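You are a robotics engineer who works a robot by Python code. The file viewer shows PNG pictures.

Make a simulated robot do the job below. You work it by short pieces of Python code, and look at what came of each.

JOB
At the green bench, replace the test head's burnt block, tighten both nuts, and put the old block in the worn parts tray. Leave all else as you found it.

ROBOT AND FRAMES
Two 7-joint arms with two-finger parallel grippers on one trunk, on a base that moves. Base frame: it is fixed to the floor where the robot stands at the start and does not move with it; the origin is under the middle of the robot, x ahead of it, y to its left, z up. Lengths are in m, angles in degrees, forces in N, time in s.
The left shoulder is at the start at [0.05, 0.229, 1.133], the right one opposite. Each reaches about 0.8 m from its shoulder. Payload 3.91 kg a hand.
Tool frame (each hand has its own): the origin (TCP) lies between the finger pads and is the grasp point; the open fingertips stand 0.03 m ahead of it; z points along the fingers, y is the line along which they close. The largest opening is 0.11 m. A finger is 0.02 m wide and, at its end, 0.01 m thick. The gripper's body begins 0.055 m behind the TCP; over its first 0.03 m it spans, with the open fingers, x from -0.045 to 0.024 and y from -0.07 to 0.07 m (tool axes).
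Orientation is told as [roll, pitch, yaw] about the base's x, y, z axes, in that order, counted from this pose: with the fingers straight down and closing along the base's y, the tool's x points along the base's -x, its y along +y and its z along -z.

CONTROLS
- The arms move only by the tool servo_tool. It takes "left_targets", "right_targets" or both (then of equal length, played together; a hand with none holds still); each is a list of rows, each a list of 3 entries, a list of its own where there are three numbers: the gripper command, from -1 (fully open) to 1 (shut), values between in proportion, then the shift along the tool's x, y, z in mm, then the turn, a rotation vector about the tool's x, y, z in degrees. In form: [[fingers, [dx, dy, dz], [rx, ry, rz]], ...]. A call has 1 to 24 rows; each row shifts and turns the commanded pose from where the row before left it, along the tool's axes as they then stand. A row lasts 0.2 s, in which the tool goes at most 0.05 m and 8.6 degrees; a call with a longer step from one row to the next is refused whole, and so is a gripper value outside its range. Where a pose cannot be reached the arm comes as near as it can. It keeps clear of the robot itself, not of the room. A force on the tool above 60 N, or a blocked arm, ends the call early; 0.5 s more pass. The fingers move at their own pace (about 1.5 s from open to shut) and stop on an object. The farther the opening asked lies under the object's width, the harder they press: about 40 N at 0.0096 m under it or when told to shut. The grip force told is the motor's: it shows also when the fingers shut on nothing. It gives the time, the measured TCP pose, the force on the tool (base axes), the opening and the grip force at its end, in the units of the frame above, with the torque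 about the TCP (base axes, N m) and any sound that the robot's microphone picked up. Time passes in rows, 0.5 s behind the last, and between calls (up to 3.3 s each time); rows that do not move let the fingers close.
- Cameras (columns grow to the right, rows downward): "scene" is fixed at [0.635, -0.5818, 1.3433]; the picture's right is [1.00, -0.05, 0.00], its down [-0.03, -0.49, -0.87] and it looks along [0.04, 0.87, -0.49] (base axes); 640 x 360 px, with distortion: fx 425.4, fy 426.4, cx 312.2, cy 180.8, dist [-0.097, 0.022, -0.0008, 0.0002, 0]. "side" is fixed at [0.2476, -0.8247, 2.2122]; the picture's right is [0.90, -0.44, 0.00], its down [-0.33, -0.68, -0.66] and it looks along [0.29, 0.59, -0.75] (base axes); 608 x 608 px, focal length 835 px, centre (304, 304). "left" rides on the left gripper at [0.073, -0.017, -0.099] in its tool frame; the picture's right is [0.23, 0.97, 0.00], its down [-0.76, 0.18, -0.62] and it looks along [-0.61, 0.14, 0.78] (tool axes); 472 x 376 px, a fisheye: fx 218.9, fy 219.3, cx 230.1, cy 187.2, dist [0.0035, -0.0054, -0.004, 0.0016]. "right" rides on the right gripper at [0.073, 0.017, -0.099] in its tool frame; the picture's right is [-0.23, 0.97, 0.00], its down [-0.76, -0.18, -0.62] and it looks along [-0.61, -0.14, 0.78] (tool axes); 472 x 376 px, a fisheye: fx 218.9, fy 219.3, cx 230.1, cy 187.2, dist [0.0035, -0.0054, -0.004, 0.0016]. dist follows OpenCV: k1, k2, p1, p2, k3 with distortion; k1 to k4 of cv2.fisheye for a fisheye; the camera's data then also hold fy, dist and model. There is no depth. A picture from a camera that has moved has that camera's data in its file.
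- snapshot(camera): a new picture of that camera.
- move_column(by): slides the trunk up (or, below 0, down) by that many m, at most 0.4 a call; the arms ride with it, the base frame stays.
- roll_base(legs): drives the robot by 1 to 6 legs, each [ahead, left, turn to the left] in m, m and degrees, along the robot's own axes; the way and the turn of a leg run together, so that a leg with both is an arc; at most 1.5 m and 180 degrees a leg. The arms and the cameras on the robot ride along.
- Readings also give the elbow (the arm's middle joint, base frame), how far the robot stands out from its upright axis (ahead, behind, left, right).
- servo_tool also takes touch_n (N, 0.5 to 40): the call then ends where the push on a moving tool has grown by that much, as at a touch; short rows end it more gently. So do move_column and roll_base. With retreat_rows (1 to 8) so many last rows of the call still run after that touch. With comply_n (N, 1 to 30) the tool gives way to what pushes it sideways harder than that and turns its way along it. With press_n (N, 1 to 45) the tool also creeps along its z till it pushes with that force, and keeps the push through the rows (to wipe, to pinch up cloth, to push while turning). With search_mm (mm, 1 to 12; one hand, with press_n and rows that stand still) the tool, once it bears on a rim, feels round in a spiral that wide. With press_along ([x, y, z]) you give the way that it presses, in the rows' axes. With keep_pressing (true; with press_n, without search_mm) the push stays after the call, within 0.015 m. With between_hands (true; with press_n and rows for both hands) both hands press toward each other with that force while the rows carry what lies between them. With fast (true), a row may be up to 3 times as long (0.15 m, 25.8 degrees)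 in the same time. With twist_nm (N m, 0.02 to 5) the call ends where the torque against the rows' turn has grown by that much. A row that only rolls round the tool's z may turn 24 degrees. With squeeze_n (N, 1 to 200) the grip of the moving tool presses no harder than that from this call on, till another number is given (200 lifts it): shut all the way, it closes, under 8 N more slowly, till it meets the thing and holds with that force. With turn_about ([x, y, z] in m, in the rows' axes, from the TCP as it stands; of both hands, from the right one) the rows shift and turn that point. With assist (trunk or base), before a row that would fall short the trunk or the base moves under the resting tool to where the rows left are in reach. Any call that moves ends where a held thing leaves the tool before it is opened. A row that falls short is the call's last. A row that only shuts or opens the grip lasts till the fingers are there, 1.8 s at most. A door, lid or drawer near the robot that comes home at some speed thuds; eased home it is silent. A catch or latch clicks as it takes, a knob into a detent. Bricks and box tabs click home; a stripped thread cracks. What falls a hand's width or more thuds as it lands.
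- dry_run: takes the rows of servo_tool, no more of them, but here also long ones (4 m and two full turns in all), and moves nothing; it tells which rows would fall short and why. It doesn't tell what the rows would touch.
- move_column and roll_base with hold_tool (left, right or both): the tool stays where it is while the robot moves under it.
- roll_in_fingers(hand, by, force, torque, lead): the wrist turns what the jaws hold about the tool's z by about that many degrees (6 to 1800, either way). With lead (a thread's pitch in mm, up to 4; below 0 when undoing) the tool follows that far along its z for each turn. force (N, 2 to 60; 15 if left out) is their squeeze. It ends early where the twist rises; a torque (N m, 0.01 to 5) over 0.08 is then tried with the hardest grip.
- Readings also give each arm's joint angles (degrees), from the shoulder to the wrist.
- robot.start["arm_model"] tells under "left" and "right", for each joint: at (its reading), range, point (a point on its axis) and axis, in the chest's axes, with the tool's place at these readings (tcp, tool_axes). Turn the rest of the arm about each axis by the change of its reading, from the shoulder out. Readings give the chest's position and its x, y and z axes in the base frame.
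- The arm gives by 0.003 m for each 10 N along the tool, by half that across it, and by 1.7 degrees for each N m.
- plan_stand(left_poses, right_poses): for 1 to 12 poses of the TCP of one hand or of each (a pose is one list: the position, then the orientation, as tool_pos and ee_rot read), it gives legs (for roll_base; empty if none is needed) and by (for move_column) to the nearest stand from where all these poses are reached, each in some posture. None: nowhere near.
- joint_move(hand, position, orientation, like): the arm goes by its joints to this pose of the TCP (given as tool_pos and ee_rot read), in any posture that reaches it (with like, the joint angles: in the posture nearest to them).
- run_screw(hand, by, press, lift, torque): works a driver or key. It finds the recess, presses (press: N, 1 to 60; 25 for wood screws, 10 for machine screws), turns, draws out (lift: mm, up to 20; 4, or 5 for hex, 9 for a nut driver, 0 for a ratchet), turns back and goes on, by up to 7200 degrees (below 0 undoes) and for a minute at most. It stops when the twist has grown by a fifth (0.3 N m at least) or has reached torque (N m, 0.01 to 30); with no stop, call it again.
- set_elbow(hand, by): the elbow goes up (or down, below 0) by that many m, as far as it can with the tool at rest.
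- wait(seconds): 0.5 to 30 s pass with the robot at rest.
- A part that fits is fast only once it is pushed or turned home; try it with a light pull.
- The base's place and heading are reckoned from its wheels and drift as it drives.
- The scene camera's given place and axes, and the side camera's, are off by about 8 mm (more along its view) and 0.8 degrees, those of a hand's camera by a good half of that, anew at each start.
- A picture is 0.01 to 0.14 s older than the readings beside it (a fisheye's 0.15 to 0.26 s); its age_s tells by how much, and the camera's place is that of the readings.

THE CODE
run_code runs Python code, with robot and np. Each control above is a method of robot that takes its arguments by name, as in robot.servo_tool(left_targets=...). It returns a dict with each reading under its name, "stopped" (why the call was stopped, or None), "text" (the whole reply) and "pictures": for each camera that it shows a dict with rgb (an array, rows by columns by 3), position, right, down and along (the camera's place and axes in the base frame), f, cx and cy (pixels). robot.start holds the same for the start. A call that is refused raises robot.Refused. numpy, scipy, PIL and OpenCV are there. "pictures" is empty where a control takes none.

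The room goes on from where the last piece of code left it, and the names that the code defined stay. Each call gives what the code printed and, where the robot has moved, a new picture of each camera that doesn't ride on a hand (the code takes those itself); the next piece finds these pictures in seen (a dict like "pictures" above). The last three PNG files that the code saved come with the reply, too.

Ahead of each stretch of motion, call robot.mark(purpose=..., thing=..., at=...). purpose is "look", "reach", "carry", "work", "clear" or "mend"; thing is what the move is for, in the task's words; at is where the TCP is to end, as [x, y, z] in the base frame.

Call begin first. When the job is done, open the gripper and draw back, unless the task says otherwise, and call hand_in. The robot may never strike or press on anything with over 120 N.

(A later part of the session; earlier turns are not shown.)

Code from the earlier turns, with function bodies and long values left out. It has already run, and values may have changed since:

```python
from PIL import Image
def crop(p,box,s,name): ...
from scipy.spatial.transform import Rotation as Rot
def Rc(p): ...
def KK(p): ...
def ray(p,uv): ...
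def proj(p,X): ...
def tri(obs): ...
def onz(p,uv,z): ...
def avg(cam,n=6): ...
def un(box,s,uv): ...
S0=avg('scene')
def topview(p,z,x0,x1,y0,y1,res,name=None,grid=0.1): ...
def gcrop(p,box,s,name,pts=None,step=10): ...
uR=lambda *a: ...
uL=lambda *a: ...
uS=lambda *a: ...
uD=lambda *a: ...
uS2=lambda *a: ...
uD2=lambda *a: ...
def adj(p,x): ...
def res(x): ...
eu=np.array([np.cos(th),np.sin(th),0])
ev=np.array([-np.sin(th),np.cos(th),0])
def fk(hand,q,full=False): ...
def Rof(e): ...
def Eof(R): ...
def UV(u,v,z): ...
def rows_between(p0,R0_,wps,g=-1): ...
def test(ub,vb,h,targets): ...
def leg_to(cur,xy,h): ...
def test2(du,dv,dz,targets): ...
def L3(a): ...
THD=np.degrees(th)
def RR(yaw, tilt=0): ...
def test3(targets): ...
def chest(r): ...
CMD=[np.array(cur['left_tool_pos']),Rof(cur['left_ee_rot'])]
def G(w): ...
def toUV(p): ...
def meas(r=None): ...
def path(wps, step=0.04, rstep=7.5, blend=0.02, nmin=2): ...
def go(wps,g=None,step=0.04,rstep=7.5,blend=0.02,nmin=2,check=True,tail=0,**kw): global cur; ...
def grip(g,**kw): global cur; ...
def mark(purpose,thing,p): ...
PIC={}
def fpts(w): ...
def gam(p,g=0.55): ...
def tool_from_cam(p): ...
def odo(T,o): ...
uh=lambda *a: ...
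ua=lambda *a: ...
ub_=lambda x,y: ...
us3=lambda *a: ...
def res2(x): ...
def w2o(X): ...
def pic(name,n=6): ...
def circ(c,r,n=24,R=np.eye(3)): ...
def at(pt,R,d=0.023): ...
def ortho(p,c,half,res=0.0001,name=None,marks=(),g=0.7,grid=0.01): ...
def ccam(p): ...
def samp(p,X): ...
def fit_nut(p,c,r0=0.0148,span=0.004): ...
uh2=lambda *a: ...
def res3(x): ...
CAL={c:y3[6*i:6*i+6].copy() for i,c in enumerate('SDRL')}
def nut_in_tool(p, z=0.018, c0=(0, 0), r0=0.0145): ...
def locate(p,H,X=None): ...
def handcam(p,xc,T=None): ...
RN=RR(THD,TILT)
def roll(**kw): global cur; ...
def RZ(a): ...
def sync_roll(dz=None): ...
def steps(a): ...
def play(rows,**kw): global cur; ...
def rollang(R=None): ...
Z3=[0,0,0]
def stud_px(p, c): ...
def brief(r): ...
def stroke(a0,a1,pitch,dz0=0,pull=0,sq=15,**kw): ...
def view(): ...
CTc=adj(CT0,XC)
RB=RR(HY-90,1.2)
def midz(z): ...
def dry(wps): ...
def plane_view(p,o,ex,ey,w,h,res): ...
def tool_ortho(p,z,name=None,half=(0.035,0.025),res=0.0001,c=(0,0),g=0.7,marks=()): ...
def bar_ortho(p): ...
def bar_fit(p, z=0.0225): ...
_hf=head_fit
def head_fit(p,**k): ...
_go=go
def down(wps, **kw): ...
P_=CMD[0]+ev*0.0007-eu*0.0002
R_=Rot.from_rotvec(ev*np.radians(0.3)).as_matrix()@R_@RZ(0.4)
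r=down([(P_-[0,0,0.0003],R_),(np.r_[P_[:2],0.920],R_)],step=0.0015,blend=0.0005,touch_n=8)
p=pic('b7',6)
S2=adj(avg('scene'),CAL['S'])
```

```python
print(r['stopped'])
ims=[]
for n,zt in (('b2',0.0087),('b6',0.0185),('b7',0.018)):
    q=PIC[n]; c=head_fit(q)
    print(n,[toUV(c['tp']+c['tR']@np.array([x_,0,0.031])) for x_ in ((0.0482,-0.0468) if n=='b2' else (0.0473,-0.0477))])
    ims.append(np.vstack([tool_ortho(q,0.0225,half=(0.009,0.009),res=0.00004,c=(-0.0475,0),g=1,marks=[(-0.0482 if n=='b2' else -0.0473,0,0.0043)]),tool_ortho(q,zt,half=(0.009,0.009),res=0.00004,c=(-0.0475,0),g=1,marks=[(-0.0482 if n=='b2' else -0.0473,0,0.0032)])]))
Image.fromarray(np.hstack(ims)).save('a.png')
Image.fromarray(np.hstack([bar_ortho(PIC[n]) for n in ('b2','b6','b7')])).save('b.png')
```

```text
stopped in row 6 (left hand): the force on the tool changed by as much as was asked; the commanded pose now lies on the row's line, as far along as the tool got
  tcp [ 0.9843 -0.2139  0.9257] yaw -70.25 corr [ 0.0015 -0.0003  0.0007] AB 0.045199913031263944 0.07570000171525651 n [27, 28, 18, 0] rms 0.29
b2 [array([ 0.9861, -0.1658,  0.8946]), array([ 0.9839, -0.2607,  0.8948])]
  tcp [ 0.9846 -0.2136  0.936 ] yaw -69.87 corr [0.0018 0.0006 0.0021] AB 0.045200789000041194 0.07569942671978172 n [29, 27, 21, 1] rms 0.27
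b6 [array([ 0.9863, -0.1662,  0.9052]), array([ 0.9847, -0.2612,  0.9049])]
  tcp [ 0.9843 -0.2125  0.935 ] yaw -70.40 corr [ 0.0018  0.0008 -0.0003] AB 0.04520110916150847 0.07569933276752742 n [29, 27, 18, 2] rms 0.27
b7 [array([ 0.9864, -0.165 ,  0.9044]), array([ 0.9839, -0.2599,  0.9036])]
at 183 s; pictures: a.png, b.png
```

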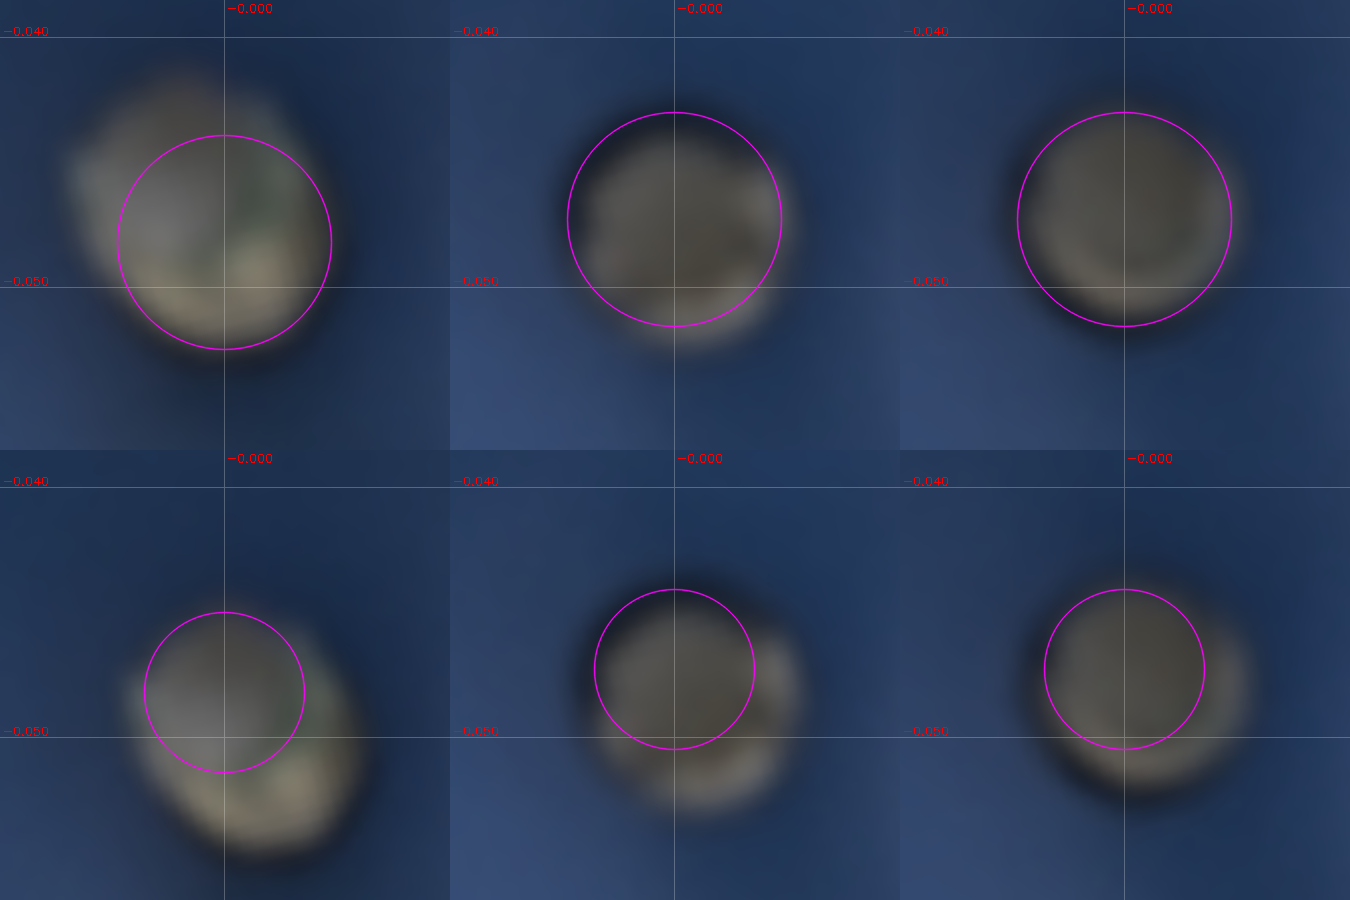

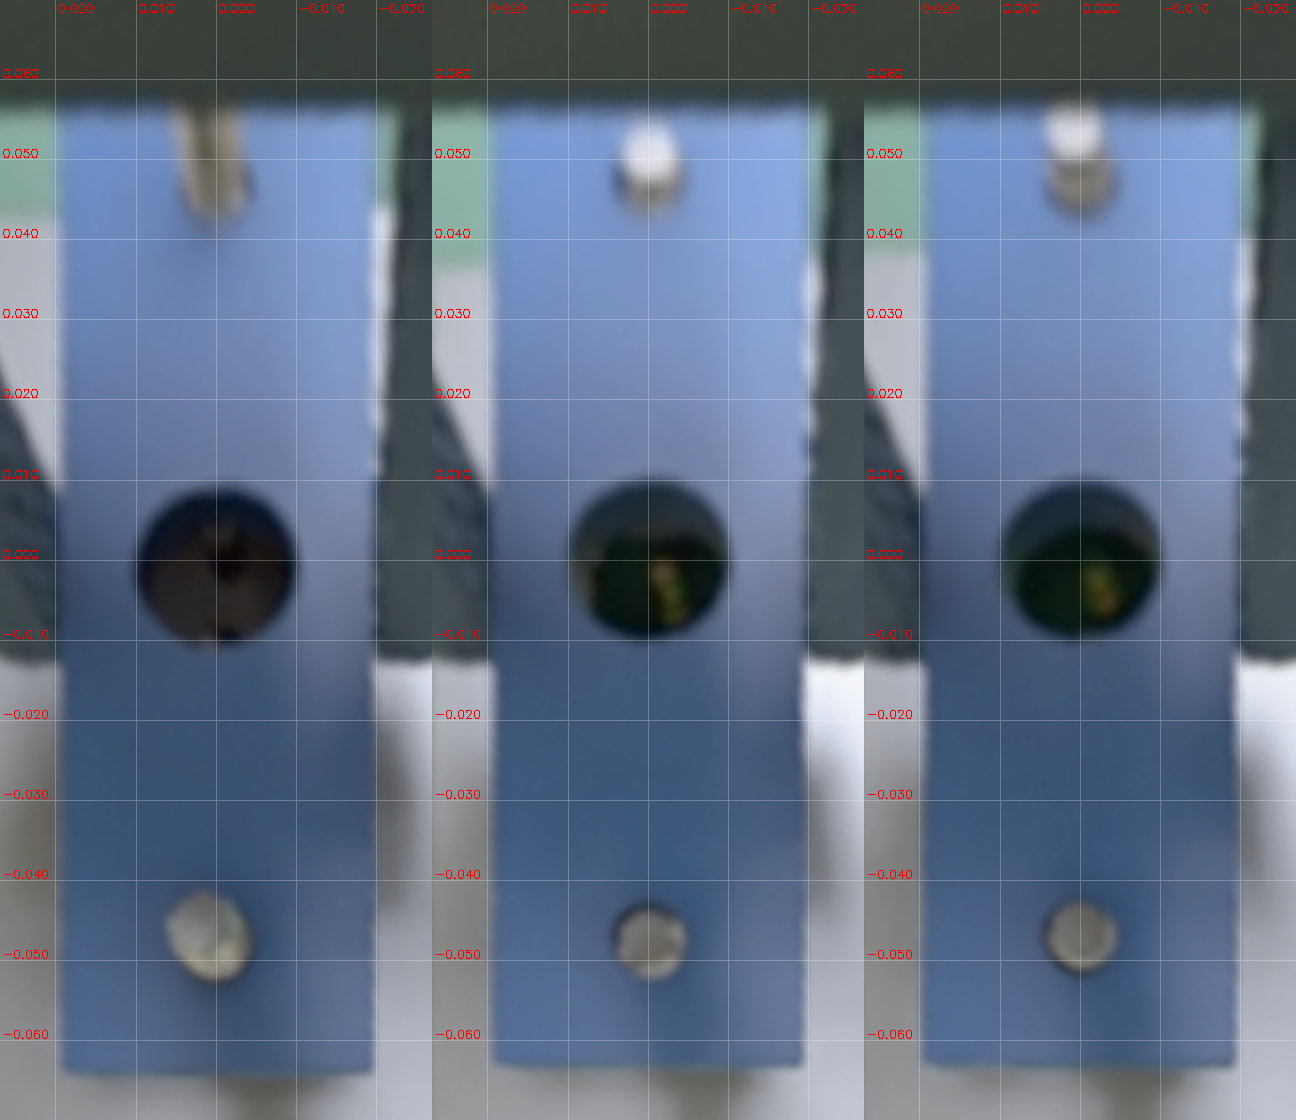

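```python
mark('work','blue bar',np.r_[CMD[0][:2],0.9245])
d=CMD[1].T@(-eu*0.3-ev*0.7)/4
r=play([[1,d,[0,0,-0.04]]]*4+[[1,Z3,Z3]]*6,press_n=4)
CMD[0][2]=r['left_tool_pos'][2]
p=pic('b8',6); c=head_fit(p); print([toUV(c['tp']+c['tR']@np.array([x_,0,0.031])) for x_ in (0.0473,-0.0477)]); gcrop(gam(p),(130,50,340,235),5,'a.png')
S2=adj(avg('scene'),CAL['S']); gcrop(S2,(395,130,515,245),9,'c.png');
```

```text
t 185.8 uvz [ 0.9832 -0.2118  0.9282] cmd [ 0.9824 -0.2124  0.9344] rot [1.2, 0.2, -70.6] lean [1.2 0.2] F [-1.1  0.5 -1.4] T [0.01 0.04 0.03] w 0.0394 g 23.2 q [-42.7, 83.0, 63.8, 22.8, 68.4, -92.0, -80.1]
   > left joints allow a turn about the tool's z of: [90.0, -250.0]
   > stops so far: 1
pic b8 tcp [ 0.9821 -0.2125  0.9289] rot [  1.2463   0.2202 -70.5285] lean [1.2518 0.1856]
  tcp [ 0.9844 -0.2129  0.9306] yaw -70.38 corr [ 0.0024 -0.0004  0.0017] AB 0.04519986623113061 0.07570000178074765 n [27, 28, 18, 0] rms 0.28
[array([ 0.9863, -0.1655,  0.8998]), array([ 0.9839, -0.2605,  0.8994])]
at 186 s; pictures: scene, side, a.png, c.png
```

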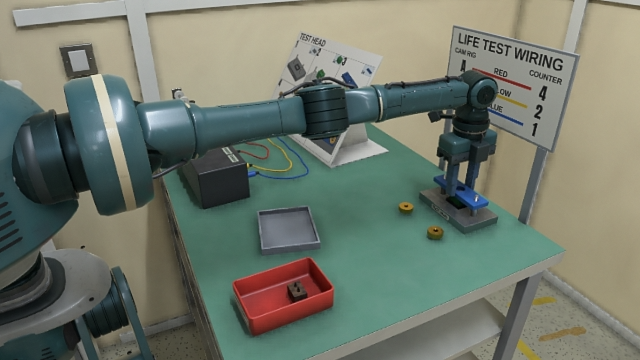

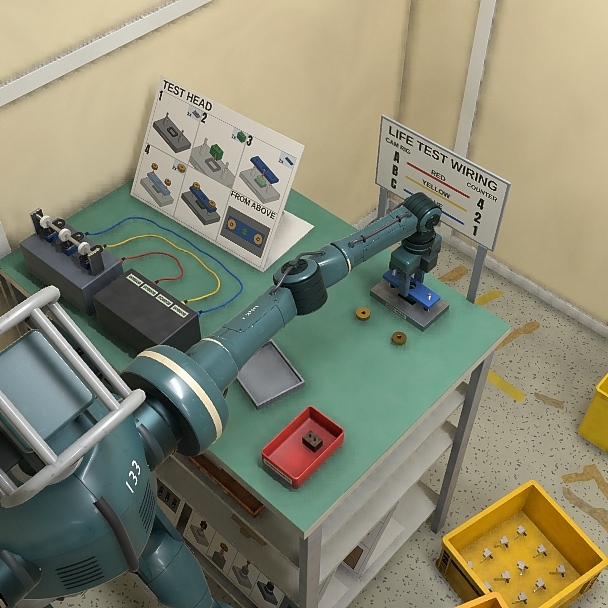

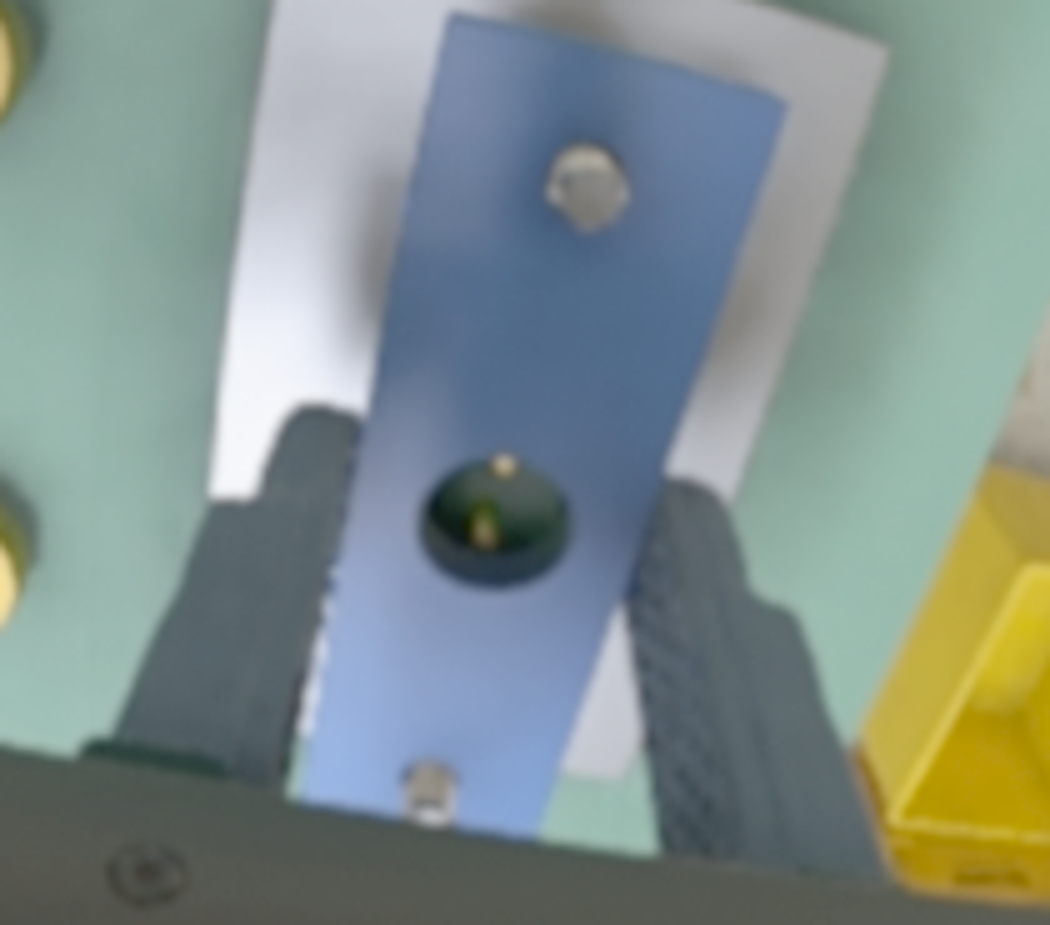

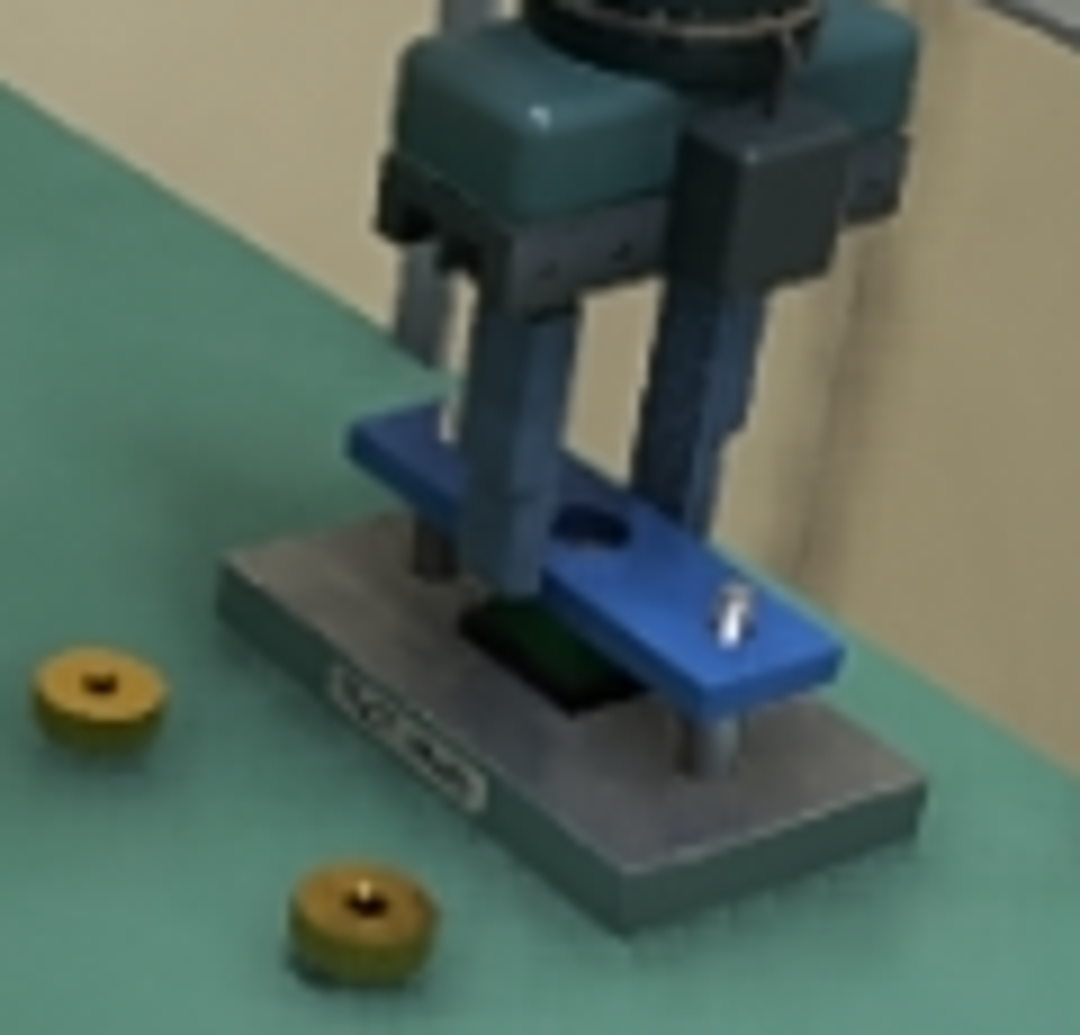

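```python
r=down([(CMD[0]-[0,0,0.010],CMD[1])],step=0.002,touch_n=8)
p=pic('b9',6); c=head_fit(p); print([toUV(c['tp']+c['tR']@np.array([x_,0,0.031])) for x_ in (0.0473,-0.0477)])
Image.fromarray(np.hstack([bar_ortho(PIC[n]) for n in ('b2','b9')])).save('b.png')
S2=adj(avg('scene'),CAL['S']); Image.fromarray(np.hstack([gcrop(q,(420,160,500,235),9,None) for q in (S0,S2)])).save('c.png')
```

```text
t 187.6 uvz [ 0.9835 -0.2124  0.9254] cmd [ 0.9835 -0.2124  0.9254] rot [1.3, -0.2, -70.7] lean [ 1.3 -0.2] F [-1.   0.8  3.7] T [-0.11  0.04  0.07] w 0.0394 g 23.1 q [-41.9, 82.8, 62.1, 22.6, 69.4, -91.3, -80.1]
   > left joints allow a turn about the tool's z of: [90.0, -250.0]
   > stops so far: 1
   > stopped in row 7 (left hand): the force on the tool changed by as much as was asked; the commanded pose now lies on the row's line, as far along as the tool got
pic b9 tcp [ 0.9821 -0.2128  0.9259] rot [  1.3269  -0.1323 -70.5874] lean [ 1.3224 -0.1702]
  tcp [ 0.9842 -0.2137  0.9261] yaw -70.48 corr [ 0.0021 -0.0009  0.0002] AB 0.04520173161158208 0.07569895154754996 n [28, 27, 19, 2] rms 0.27
[array([ 0.9862, -0.1665,  0.895 ]), array([ 0.9836, -0.2615,  0.8952])]
at 188 s; pictures: scene, side, b.png, c.png
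```

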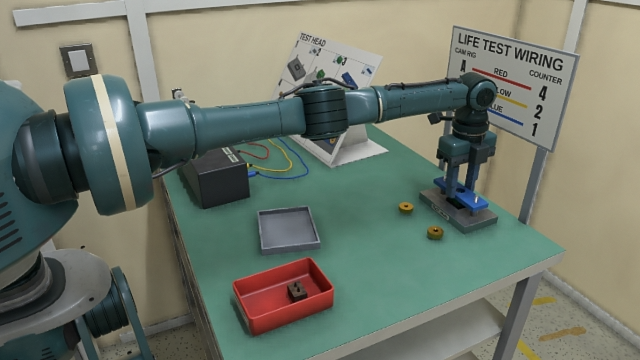

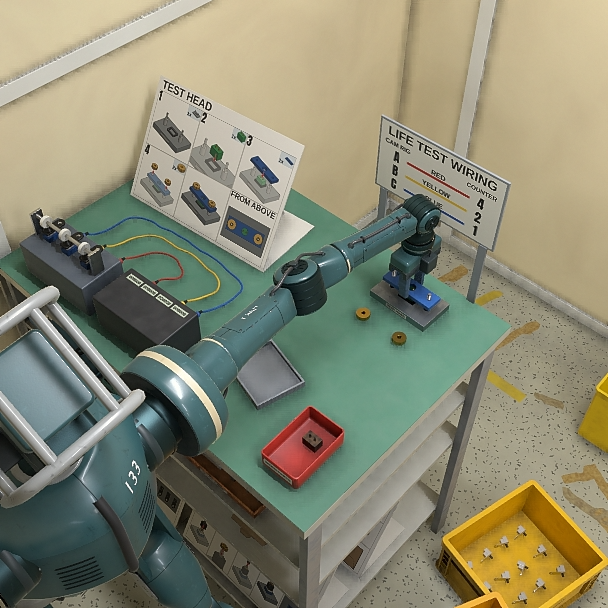

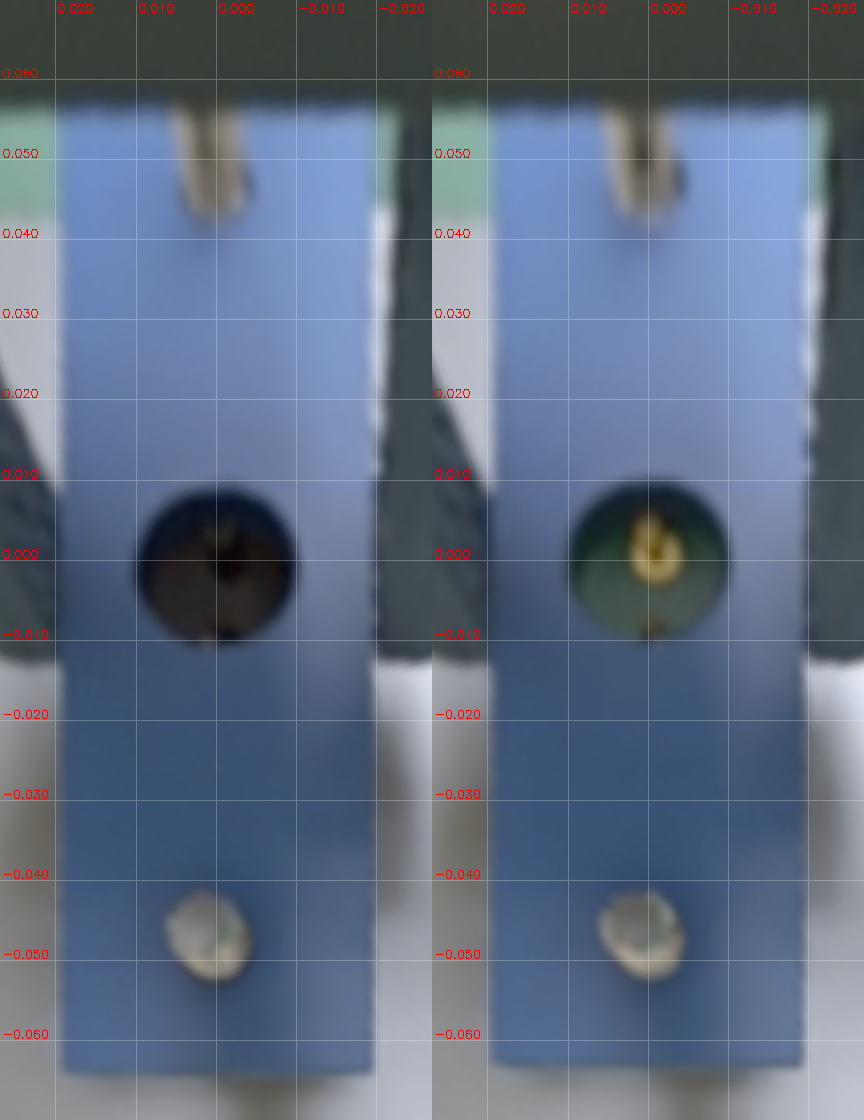

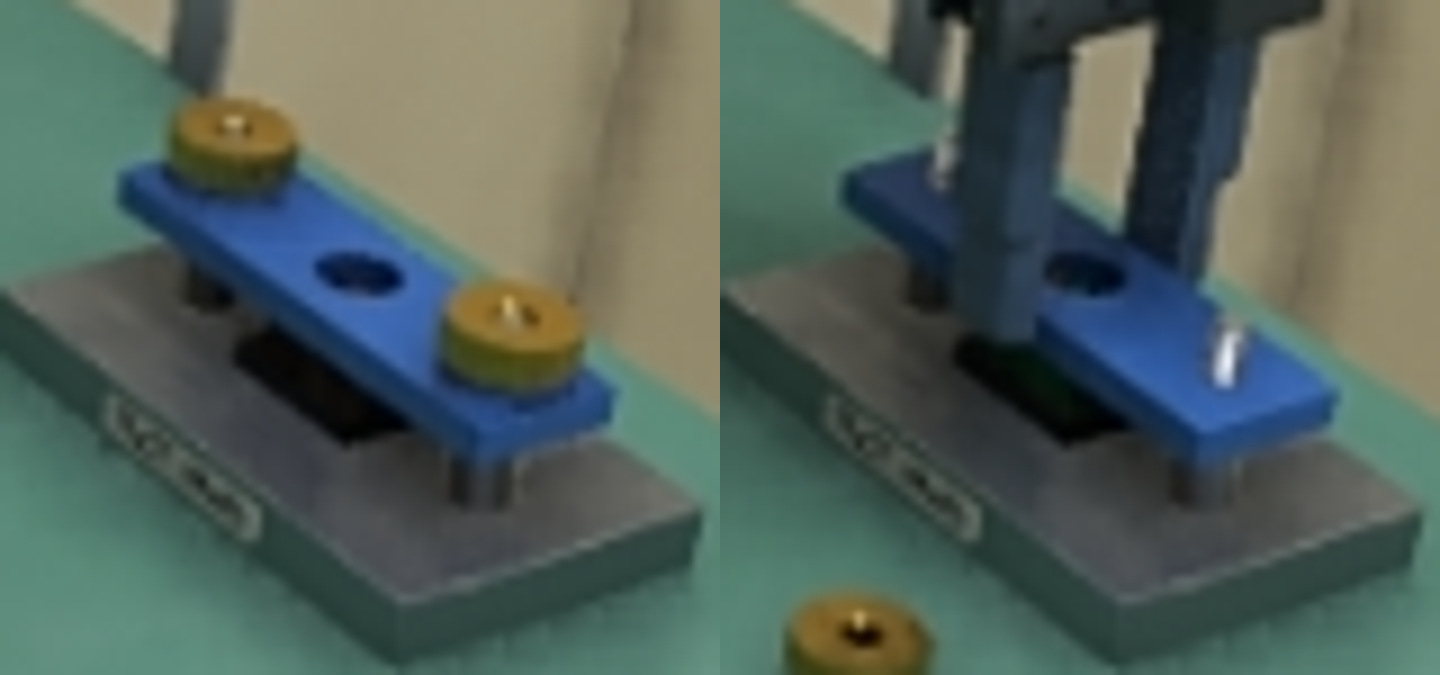

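```python
mark('clear','blue bar',CMD[0]+[0,0,0.03])
grip(G(0.05))
R00=RR(THD,0); PLG=UV(0.8822,-0.1663,0.8845)
mark('reach','left nut',PLG)
go([(CMD[0]+[0,0,0.036]-eu*0.002,CMD[1]),(UV(0.92,-0.185,0.965),RR(THD-35,0.5)),(PLG+[0,0,0.04],R00),(PLG+[0,0,0.017],R00)],step=0.028,rstep=8.4,blend=0.015)
p=pic('m1',4); zt=p['tp'][2]-0.8665; c=nut_in_tool(p,zt); print(c); gcrop(gam(p),(130,80,340,235),4,'a.png',proj(CTc,circ(c[0],c[1])))
d=CMD[1]@np.array([c[0][0],c[0][1],0])
assert np.linalg.norm(d)<0.005
go([(PLG+d,R00)],step=0.012,g=G(0.042))
p=pic('m2',4); c=nut_in_tool(p,0.0175); print(c); gcrop(gam(p),(130,80,340,235),4,'b.png',proj(CTc,circ(c[0],c[1])));
```

```text
t 188.2 uvz [ 0.9824 -0.212   0.9231] cmd [ 0.9824 -0.2124  0.9254] rot [1.4, 0.1, -70.6] lean [1.4 0.1] F [ 1.   0.7 -0.3] T [-0.01 -0.04 -0.02] w 0.0502 g 0.0 q [-42.2, 82.2, 63.0, 23.7, 68.5, -91.4, -79.6]
   > left joints allow a turn about the tool's z of: [90.0, -250.0]
   > stops so far: 1
t 191.6 uvz [ 0.8836 -0.1673  0.8996] cmd [ 0.8822 -0.1663  0.9015] rot [0.4, -0.1, 21.2] lean [0.1 0.4] F [ 0.3 -0.2 -0.5] T [ 0.02 -0.02  0.  ] w 0.0502 g 0.1 q [-44.3, 51.2, 83.6, 73.7, 52.9, -109.2, 25.3]
   > left joints allow a turn about the tool's z of: [200.0, -150.0]
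   > stops so far: 1
pic m1 tcp [ 0.8832 -0.1675  0.8997] rot [ 0.4325 -0.2493 21.1404] lean [0.2486 0.4329]
(array([ 0.0023, -0.0005,  0.0332]), 0.01442, 40)
t 192.6 uvz [ 0.8814 -0.1671  0.8826] cmd [ 0.8799 -0.1668  0.8845] rot [0.4, -0.2, 21.2] lean [0.2 0.4] F [ 0.4  0.3 -0.2] T [ 0.01 -0.    0.03] w 0.0416 g 0.1 q [-43.3, 49.8, 81.5, 74.0, 52.5, -107.4, 25.2]
   > left joints allow a turn about the tool's z of: [200.0, -150.0]
   > stops so far: 1
pic m2 tcp [ 0.8821 -0.1662  0.883 ] rot [ 0.3125 -0.2414 21.1142] lean [0.2411 0.3127]
(array([-0.0009,  0.0003,  0.0175]), 0.01464, 41)
at 193 s; pictures: scene, side, a.png, b.png
```

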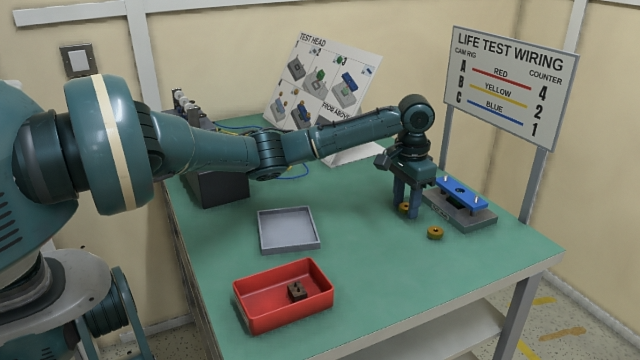

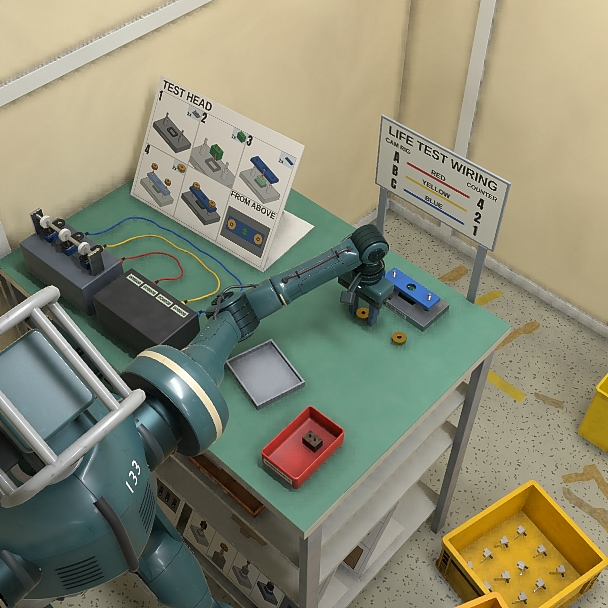

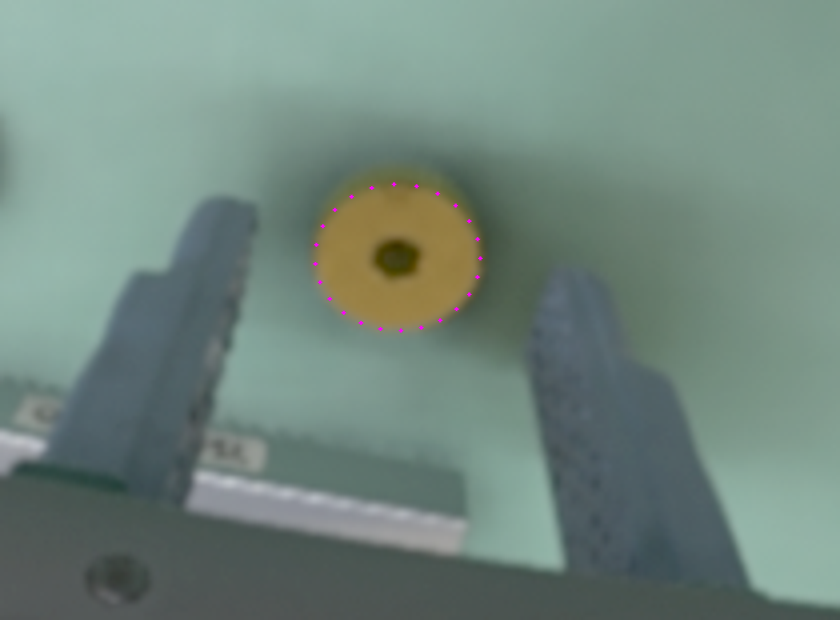

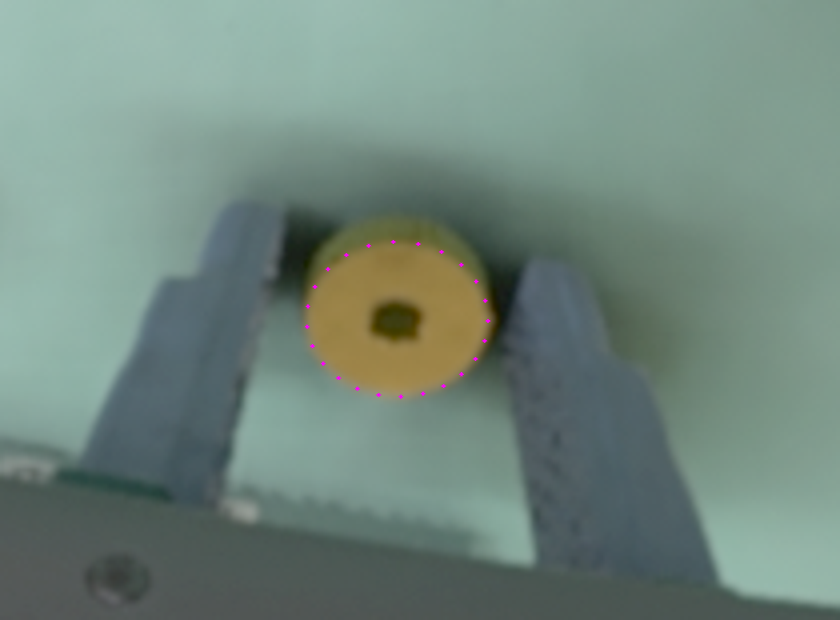

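```python
SL=UV(0.9860,-0.1658,0); SR=UV(0.9838,-0.2607,0); O2C=UV(-0.0015,0.001,0)
grip(1,squeeze_n=15)
H_=at(SL+O2C+[0,0,0.922],RN,0.0315)
mark('carry','left nut',H_[0]-[0,0,0.014])
go([(CMD[0]+[0,0,0.05]+eu*0.006,R00),(UV(0.945,-0.165,0.968),RN),(H_[0]+[0,0,0.012]-eu*0.003,RN),H_],step=0.025,blend=0.02)
p=pic('m3',6); c=head_fit(p,draw='a.png'); n=nut_in_tool(p,0.0168); print(n)
nb=c['tp']+c['tR']@np.array([n[0][0],n[0][1],0.0315]); print('nut bottom',toUV(nb),'err',toUV(nb-SL))
ortho(c,(0.98,-0.2,0.9027),(0.04,0.08),0.000125,'b.png',[(0.9849,-0.2133,0.010),(0.9838,-0.2607,0.004)])
S2=adj(avg('scene'),CAL['S']); gcrop(S2,(395,130,515,245),9,'c.png');
```

```text
t 194.5 uvz [ 0.8813 -0.1671  0.8826] cmd [ 0.8799 -0.1668  0.8845] rot [0.4, -0.2, 21.2] lean [0.2 0.4] F [-0.2 -0.2  0.3] T [0.01 0.01 0.  ] w 0.0277 g 12.3 q [-43.3, 49.8, 81.5, 74.0, 52.5, -107.3, 25.2]
   > left joints allow a turn about the tool's z of: [200.0, -150.0]
   > stops so far: 1
t 196.9 uvz [ 0.9846 -0.1666  0.9533] cmd [ 0.9837 -0.1648  0.9535] rot [0.2, -2.0, 21.1] lean [2.  0.2] F [-0.1  0.3 -1.1] T [ 0.02  0.   -0.02] w 0.0277 g 12.4 q [-48.0, 81.3, 89.8, 21.2, 48.5, -96.4, 4.5]
   > left joints allow a turn about the tool's z of: [170.0, -170.0]
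   > stops so far: 1
pic m3 tcp [ 0.9843 -0.1653  0.9533] rot [ 0.1342 -1.805  21.0827] lean [1.8046 0.1351]
  tcp [ 0.9867 -0.1663  0.9531] yaw 21.21 corr [ 0.0024 -0.0009 -0.0002] AB 0.04520001281767162 0.07569991489793146 n [0, 42, 9, 8] rms 0.68
(array([-0.0014, -0.0001,  0.0168]), 0.01438, 37)
nut bottom [ 0.9891 -0.1662  0.9216] err [ 0.0031 -0.0004  0.9216]
at 197 s; pictures: scene, side, a.png, b.png, c.png
```

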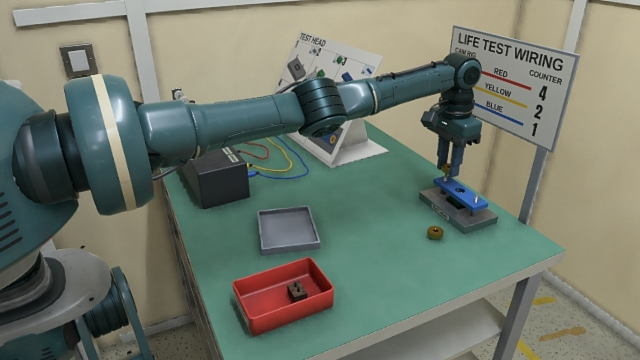

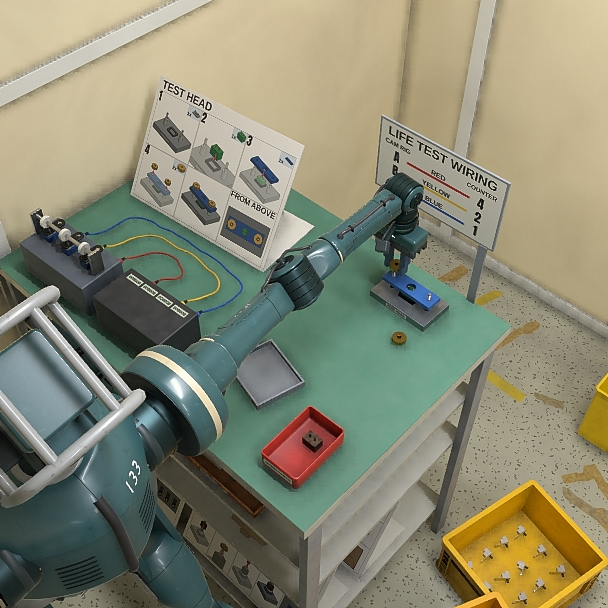

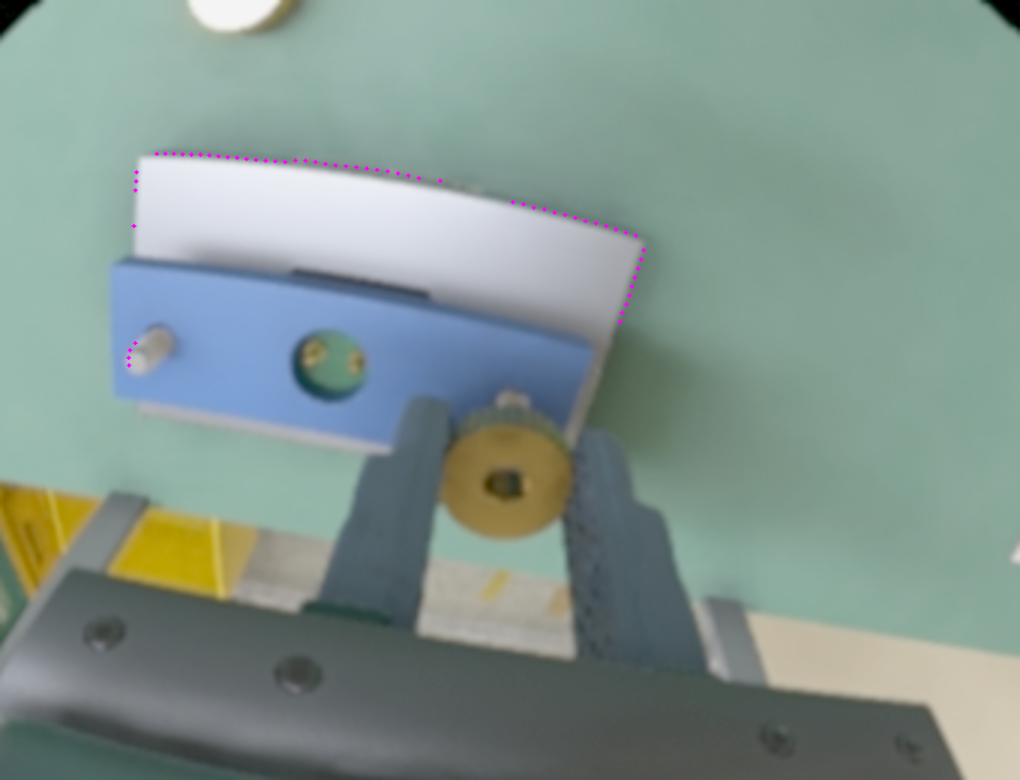

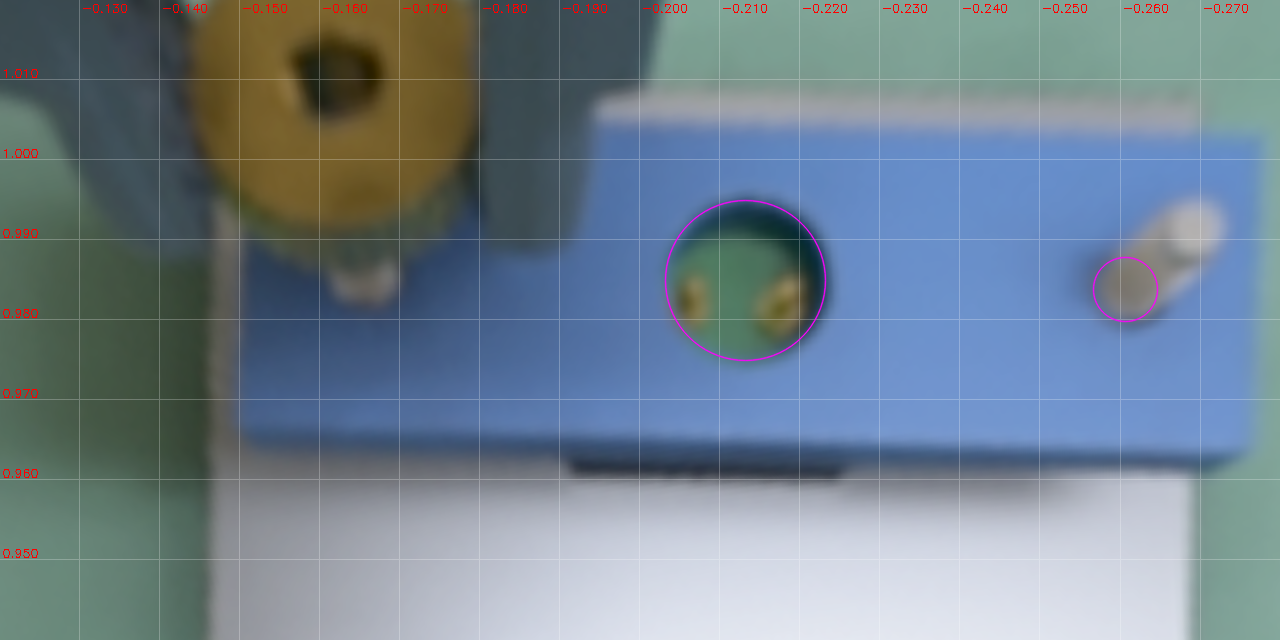

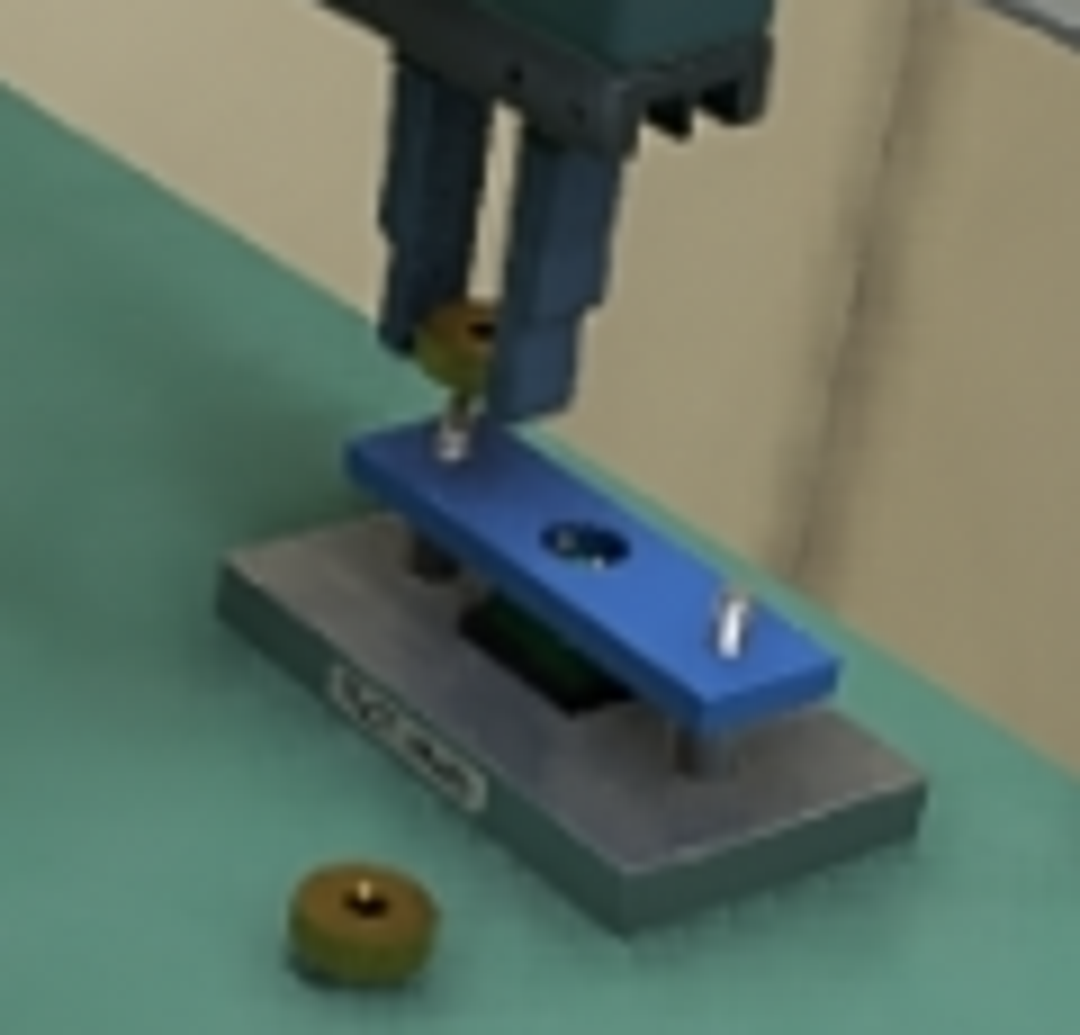

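```python
def nut_err(name,S_,nx):
    p=pic(name,5); c=head_fit(p); nb=c['tp']+c['tR']@np.array([nx,0,0.0315]); e=nb-S_; print('nut bottom z %.4f'%nb[2],'err',toUV(e)[:2],nut_in_tool(p,0.0168)); e[2]=0; return e,c
TILT=1.1; RN=RR(THD,TILT)
b=CMD[0]+CMD[1][:,2]*0.0315-eu*0.0026+ev*0.0003-[0,0,0.002]
go([at(b,RN,0.0315)],step=0.003)
e,c=nut_err('m4',SL,-0.0012)
if np.linalg.norm(e)<0.0008:
    r=down([(CMD[0]-e*0.7-[0,0,0.001],RN),(CMD[0]-e*0.7-[0,0,0.017],RN)],step=0.002,blend=0.001,touch_n=4)
    e,c=nut_err('m5',SL,-0.0012)
gcrop(gam(c),(130,80,340,235),5,'a.png')
S2=adj(avg('scene'),CAL['S']); gcrop(S2,(395,130,515,245),9,'c.png');
```

```text
t 197.8 uvz [ 0.9841 -0.1661  0.9509] cmd [ 0.9813 -0.1645  0.9515] rot [0.4, -1.4, 21.1] lean [1.4 0.4] F [ 0.  -0.5 -0.9] T [-0.01  0.    0.02] w 0.0277 g 11.8 q [-47.6, 80.6, 88.8, 22.5, 48.9, -97.1, 5.1]
   > left joints allow a turn about the tool's z of: [180.0, -170.0]
   > stops so far: 1
pic m4 tcp [ 0.9829 -0.1642  0.951 ] rot [ 0.7176 -1.418  21.0621] lean [1.4176 0.7177]
  tcp [ 0.9845 -0.165   0.9498] yaw 21.25 corr [ 0.0016 -0.0008 -0.0011] AB 0.04520000922928705 0.07569997779271062 n [0, 32, 9, 4] rms 0.66
nut bottom z 0.9184 err [0.0005 0.0012] (array([-0.0013, -0.0001,  0.0168]), 0.01438, 37)
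at 198 s; pictures: scene, side, a.png, c.png
```

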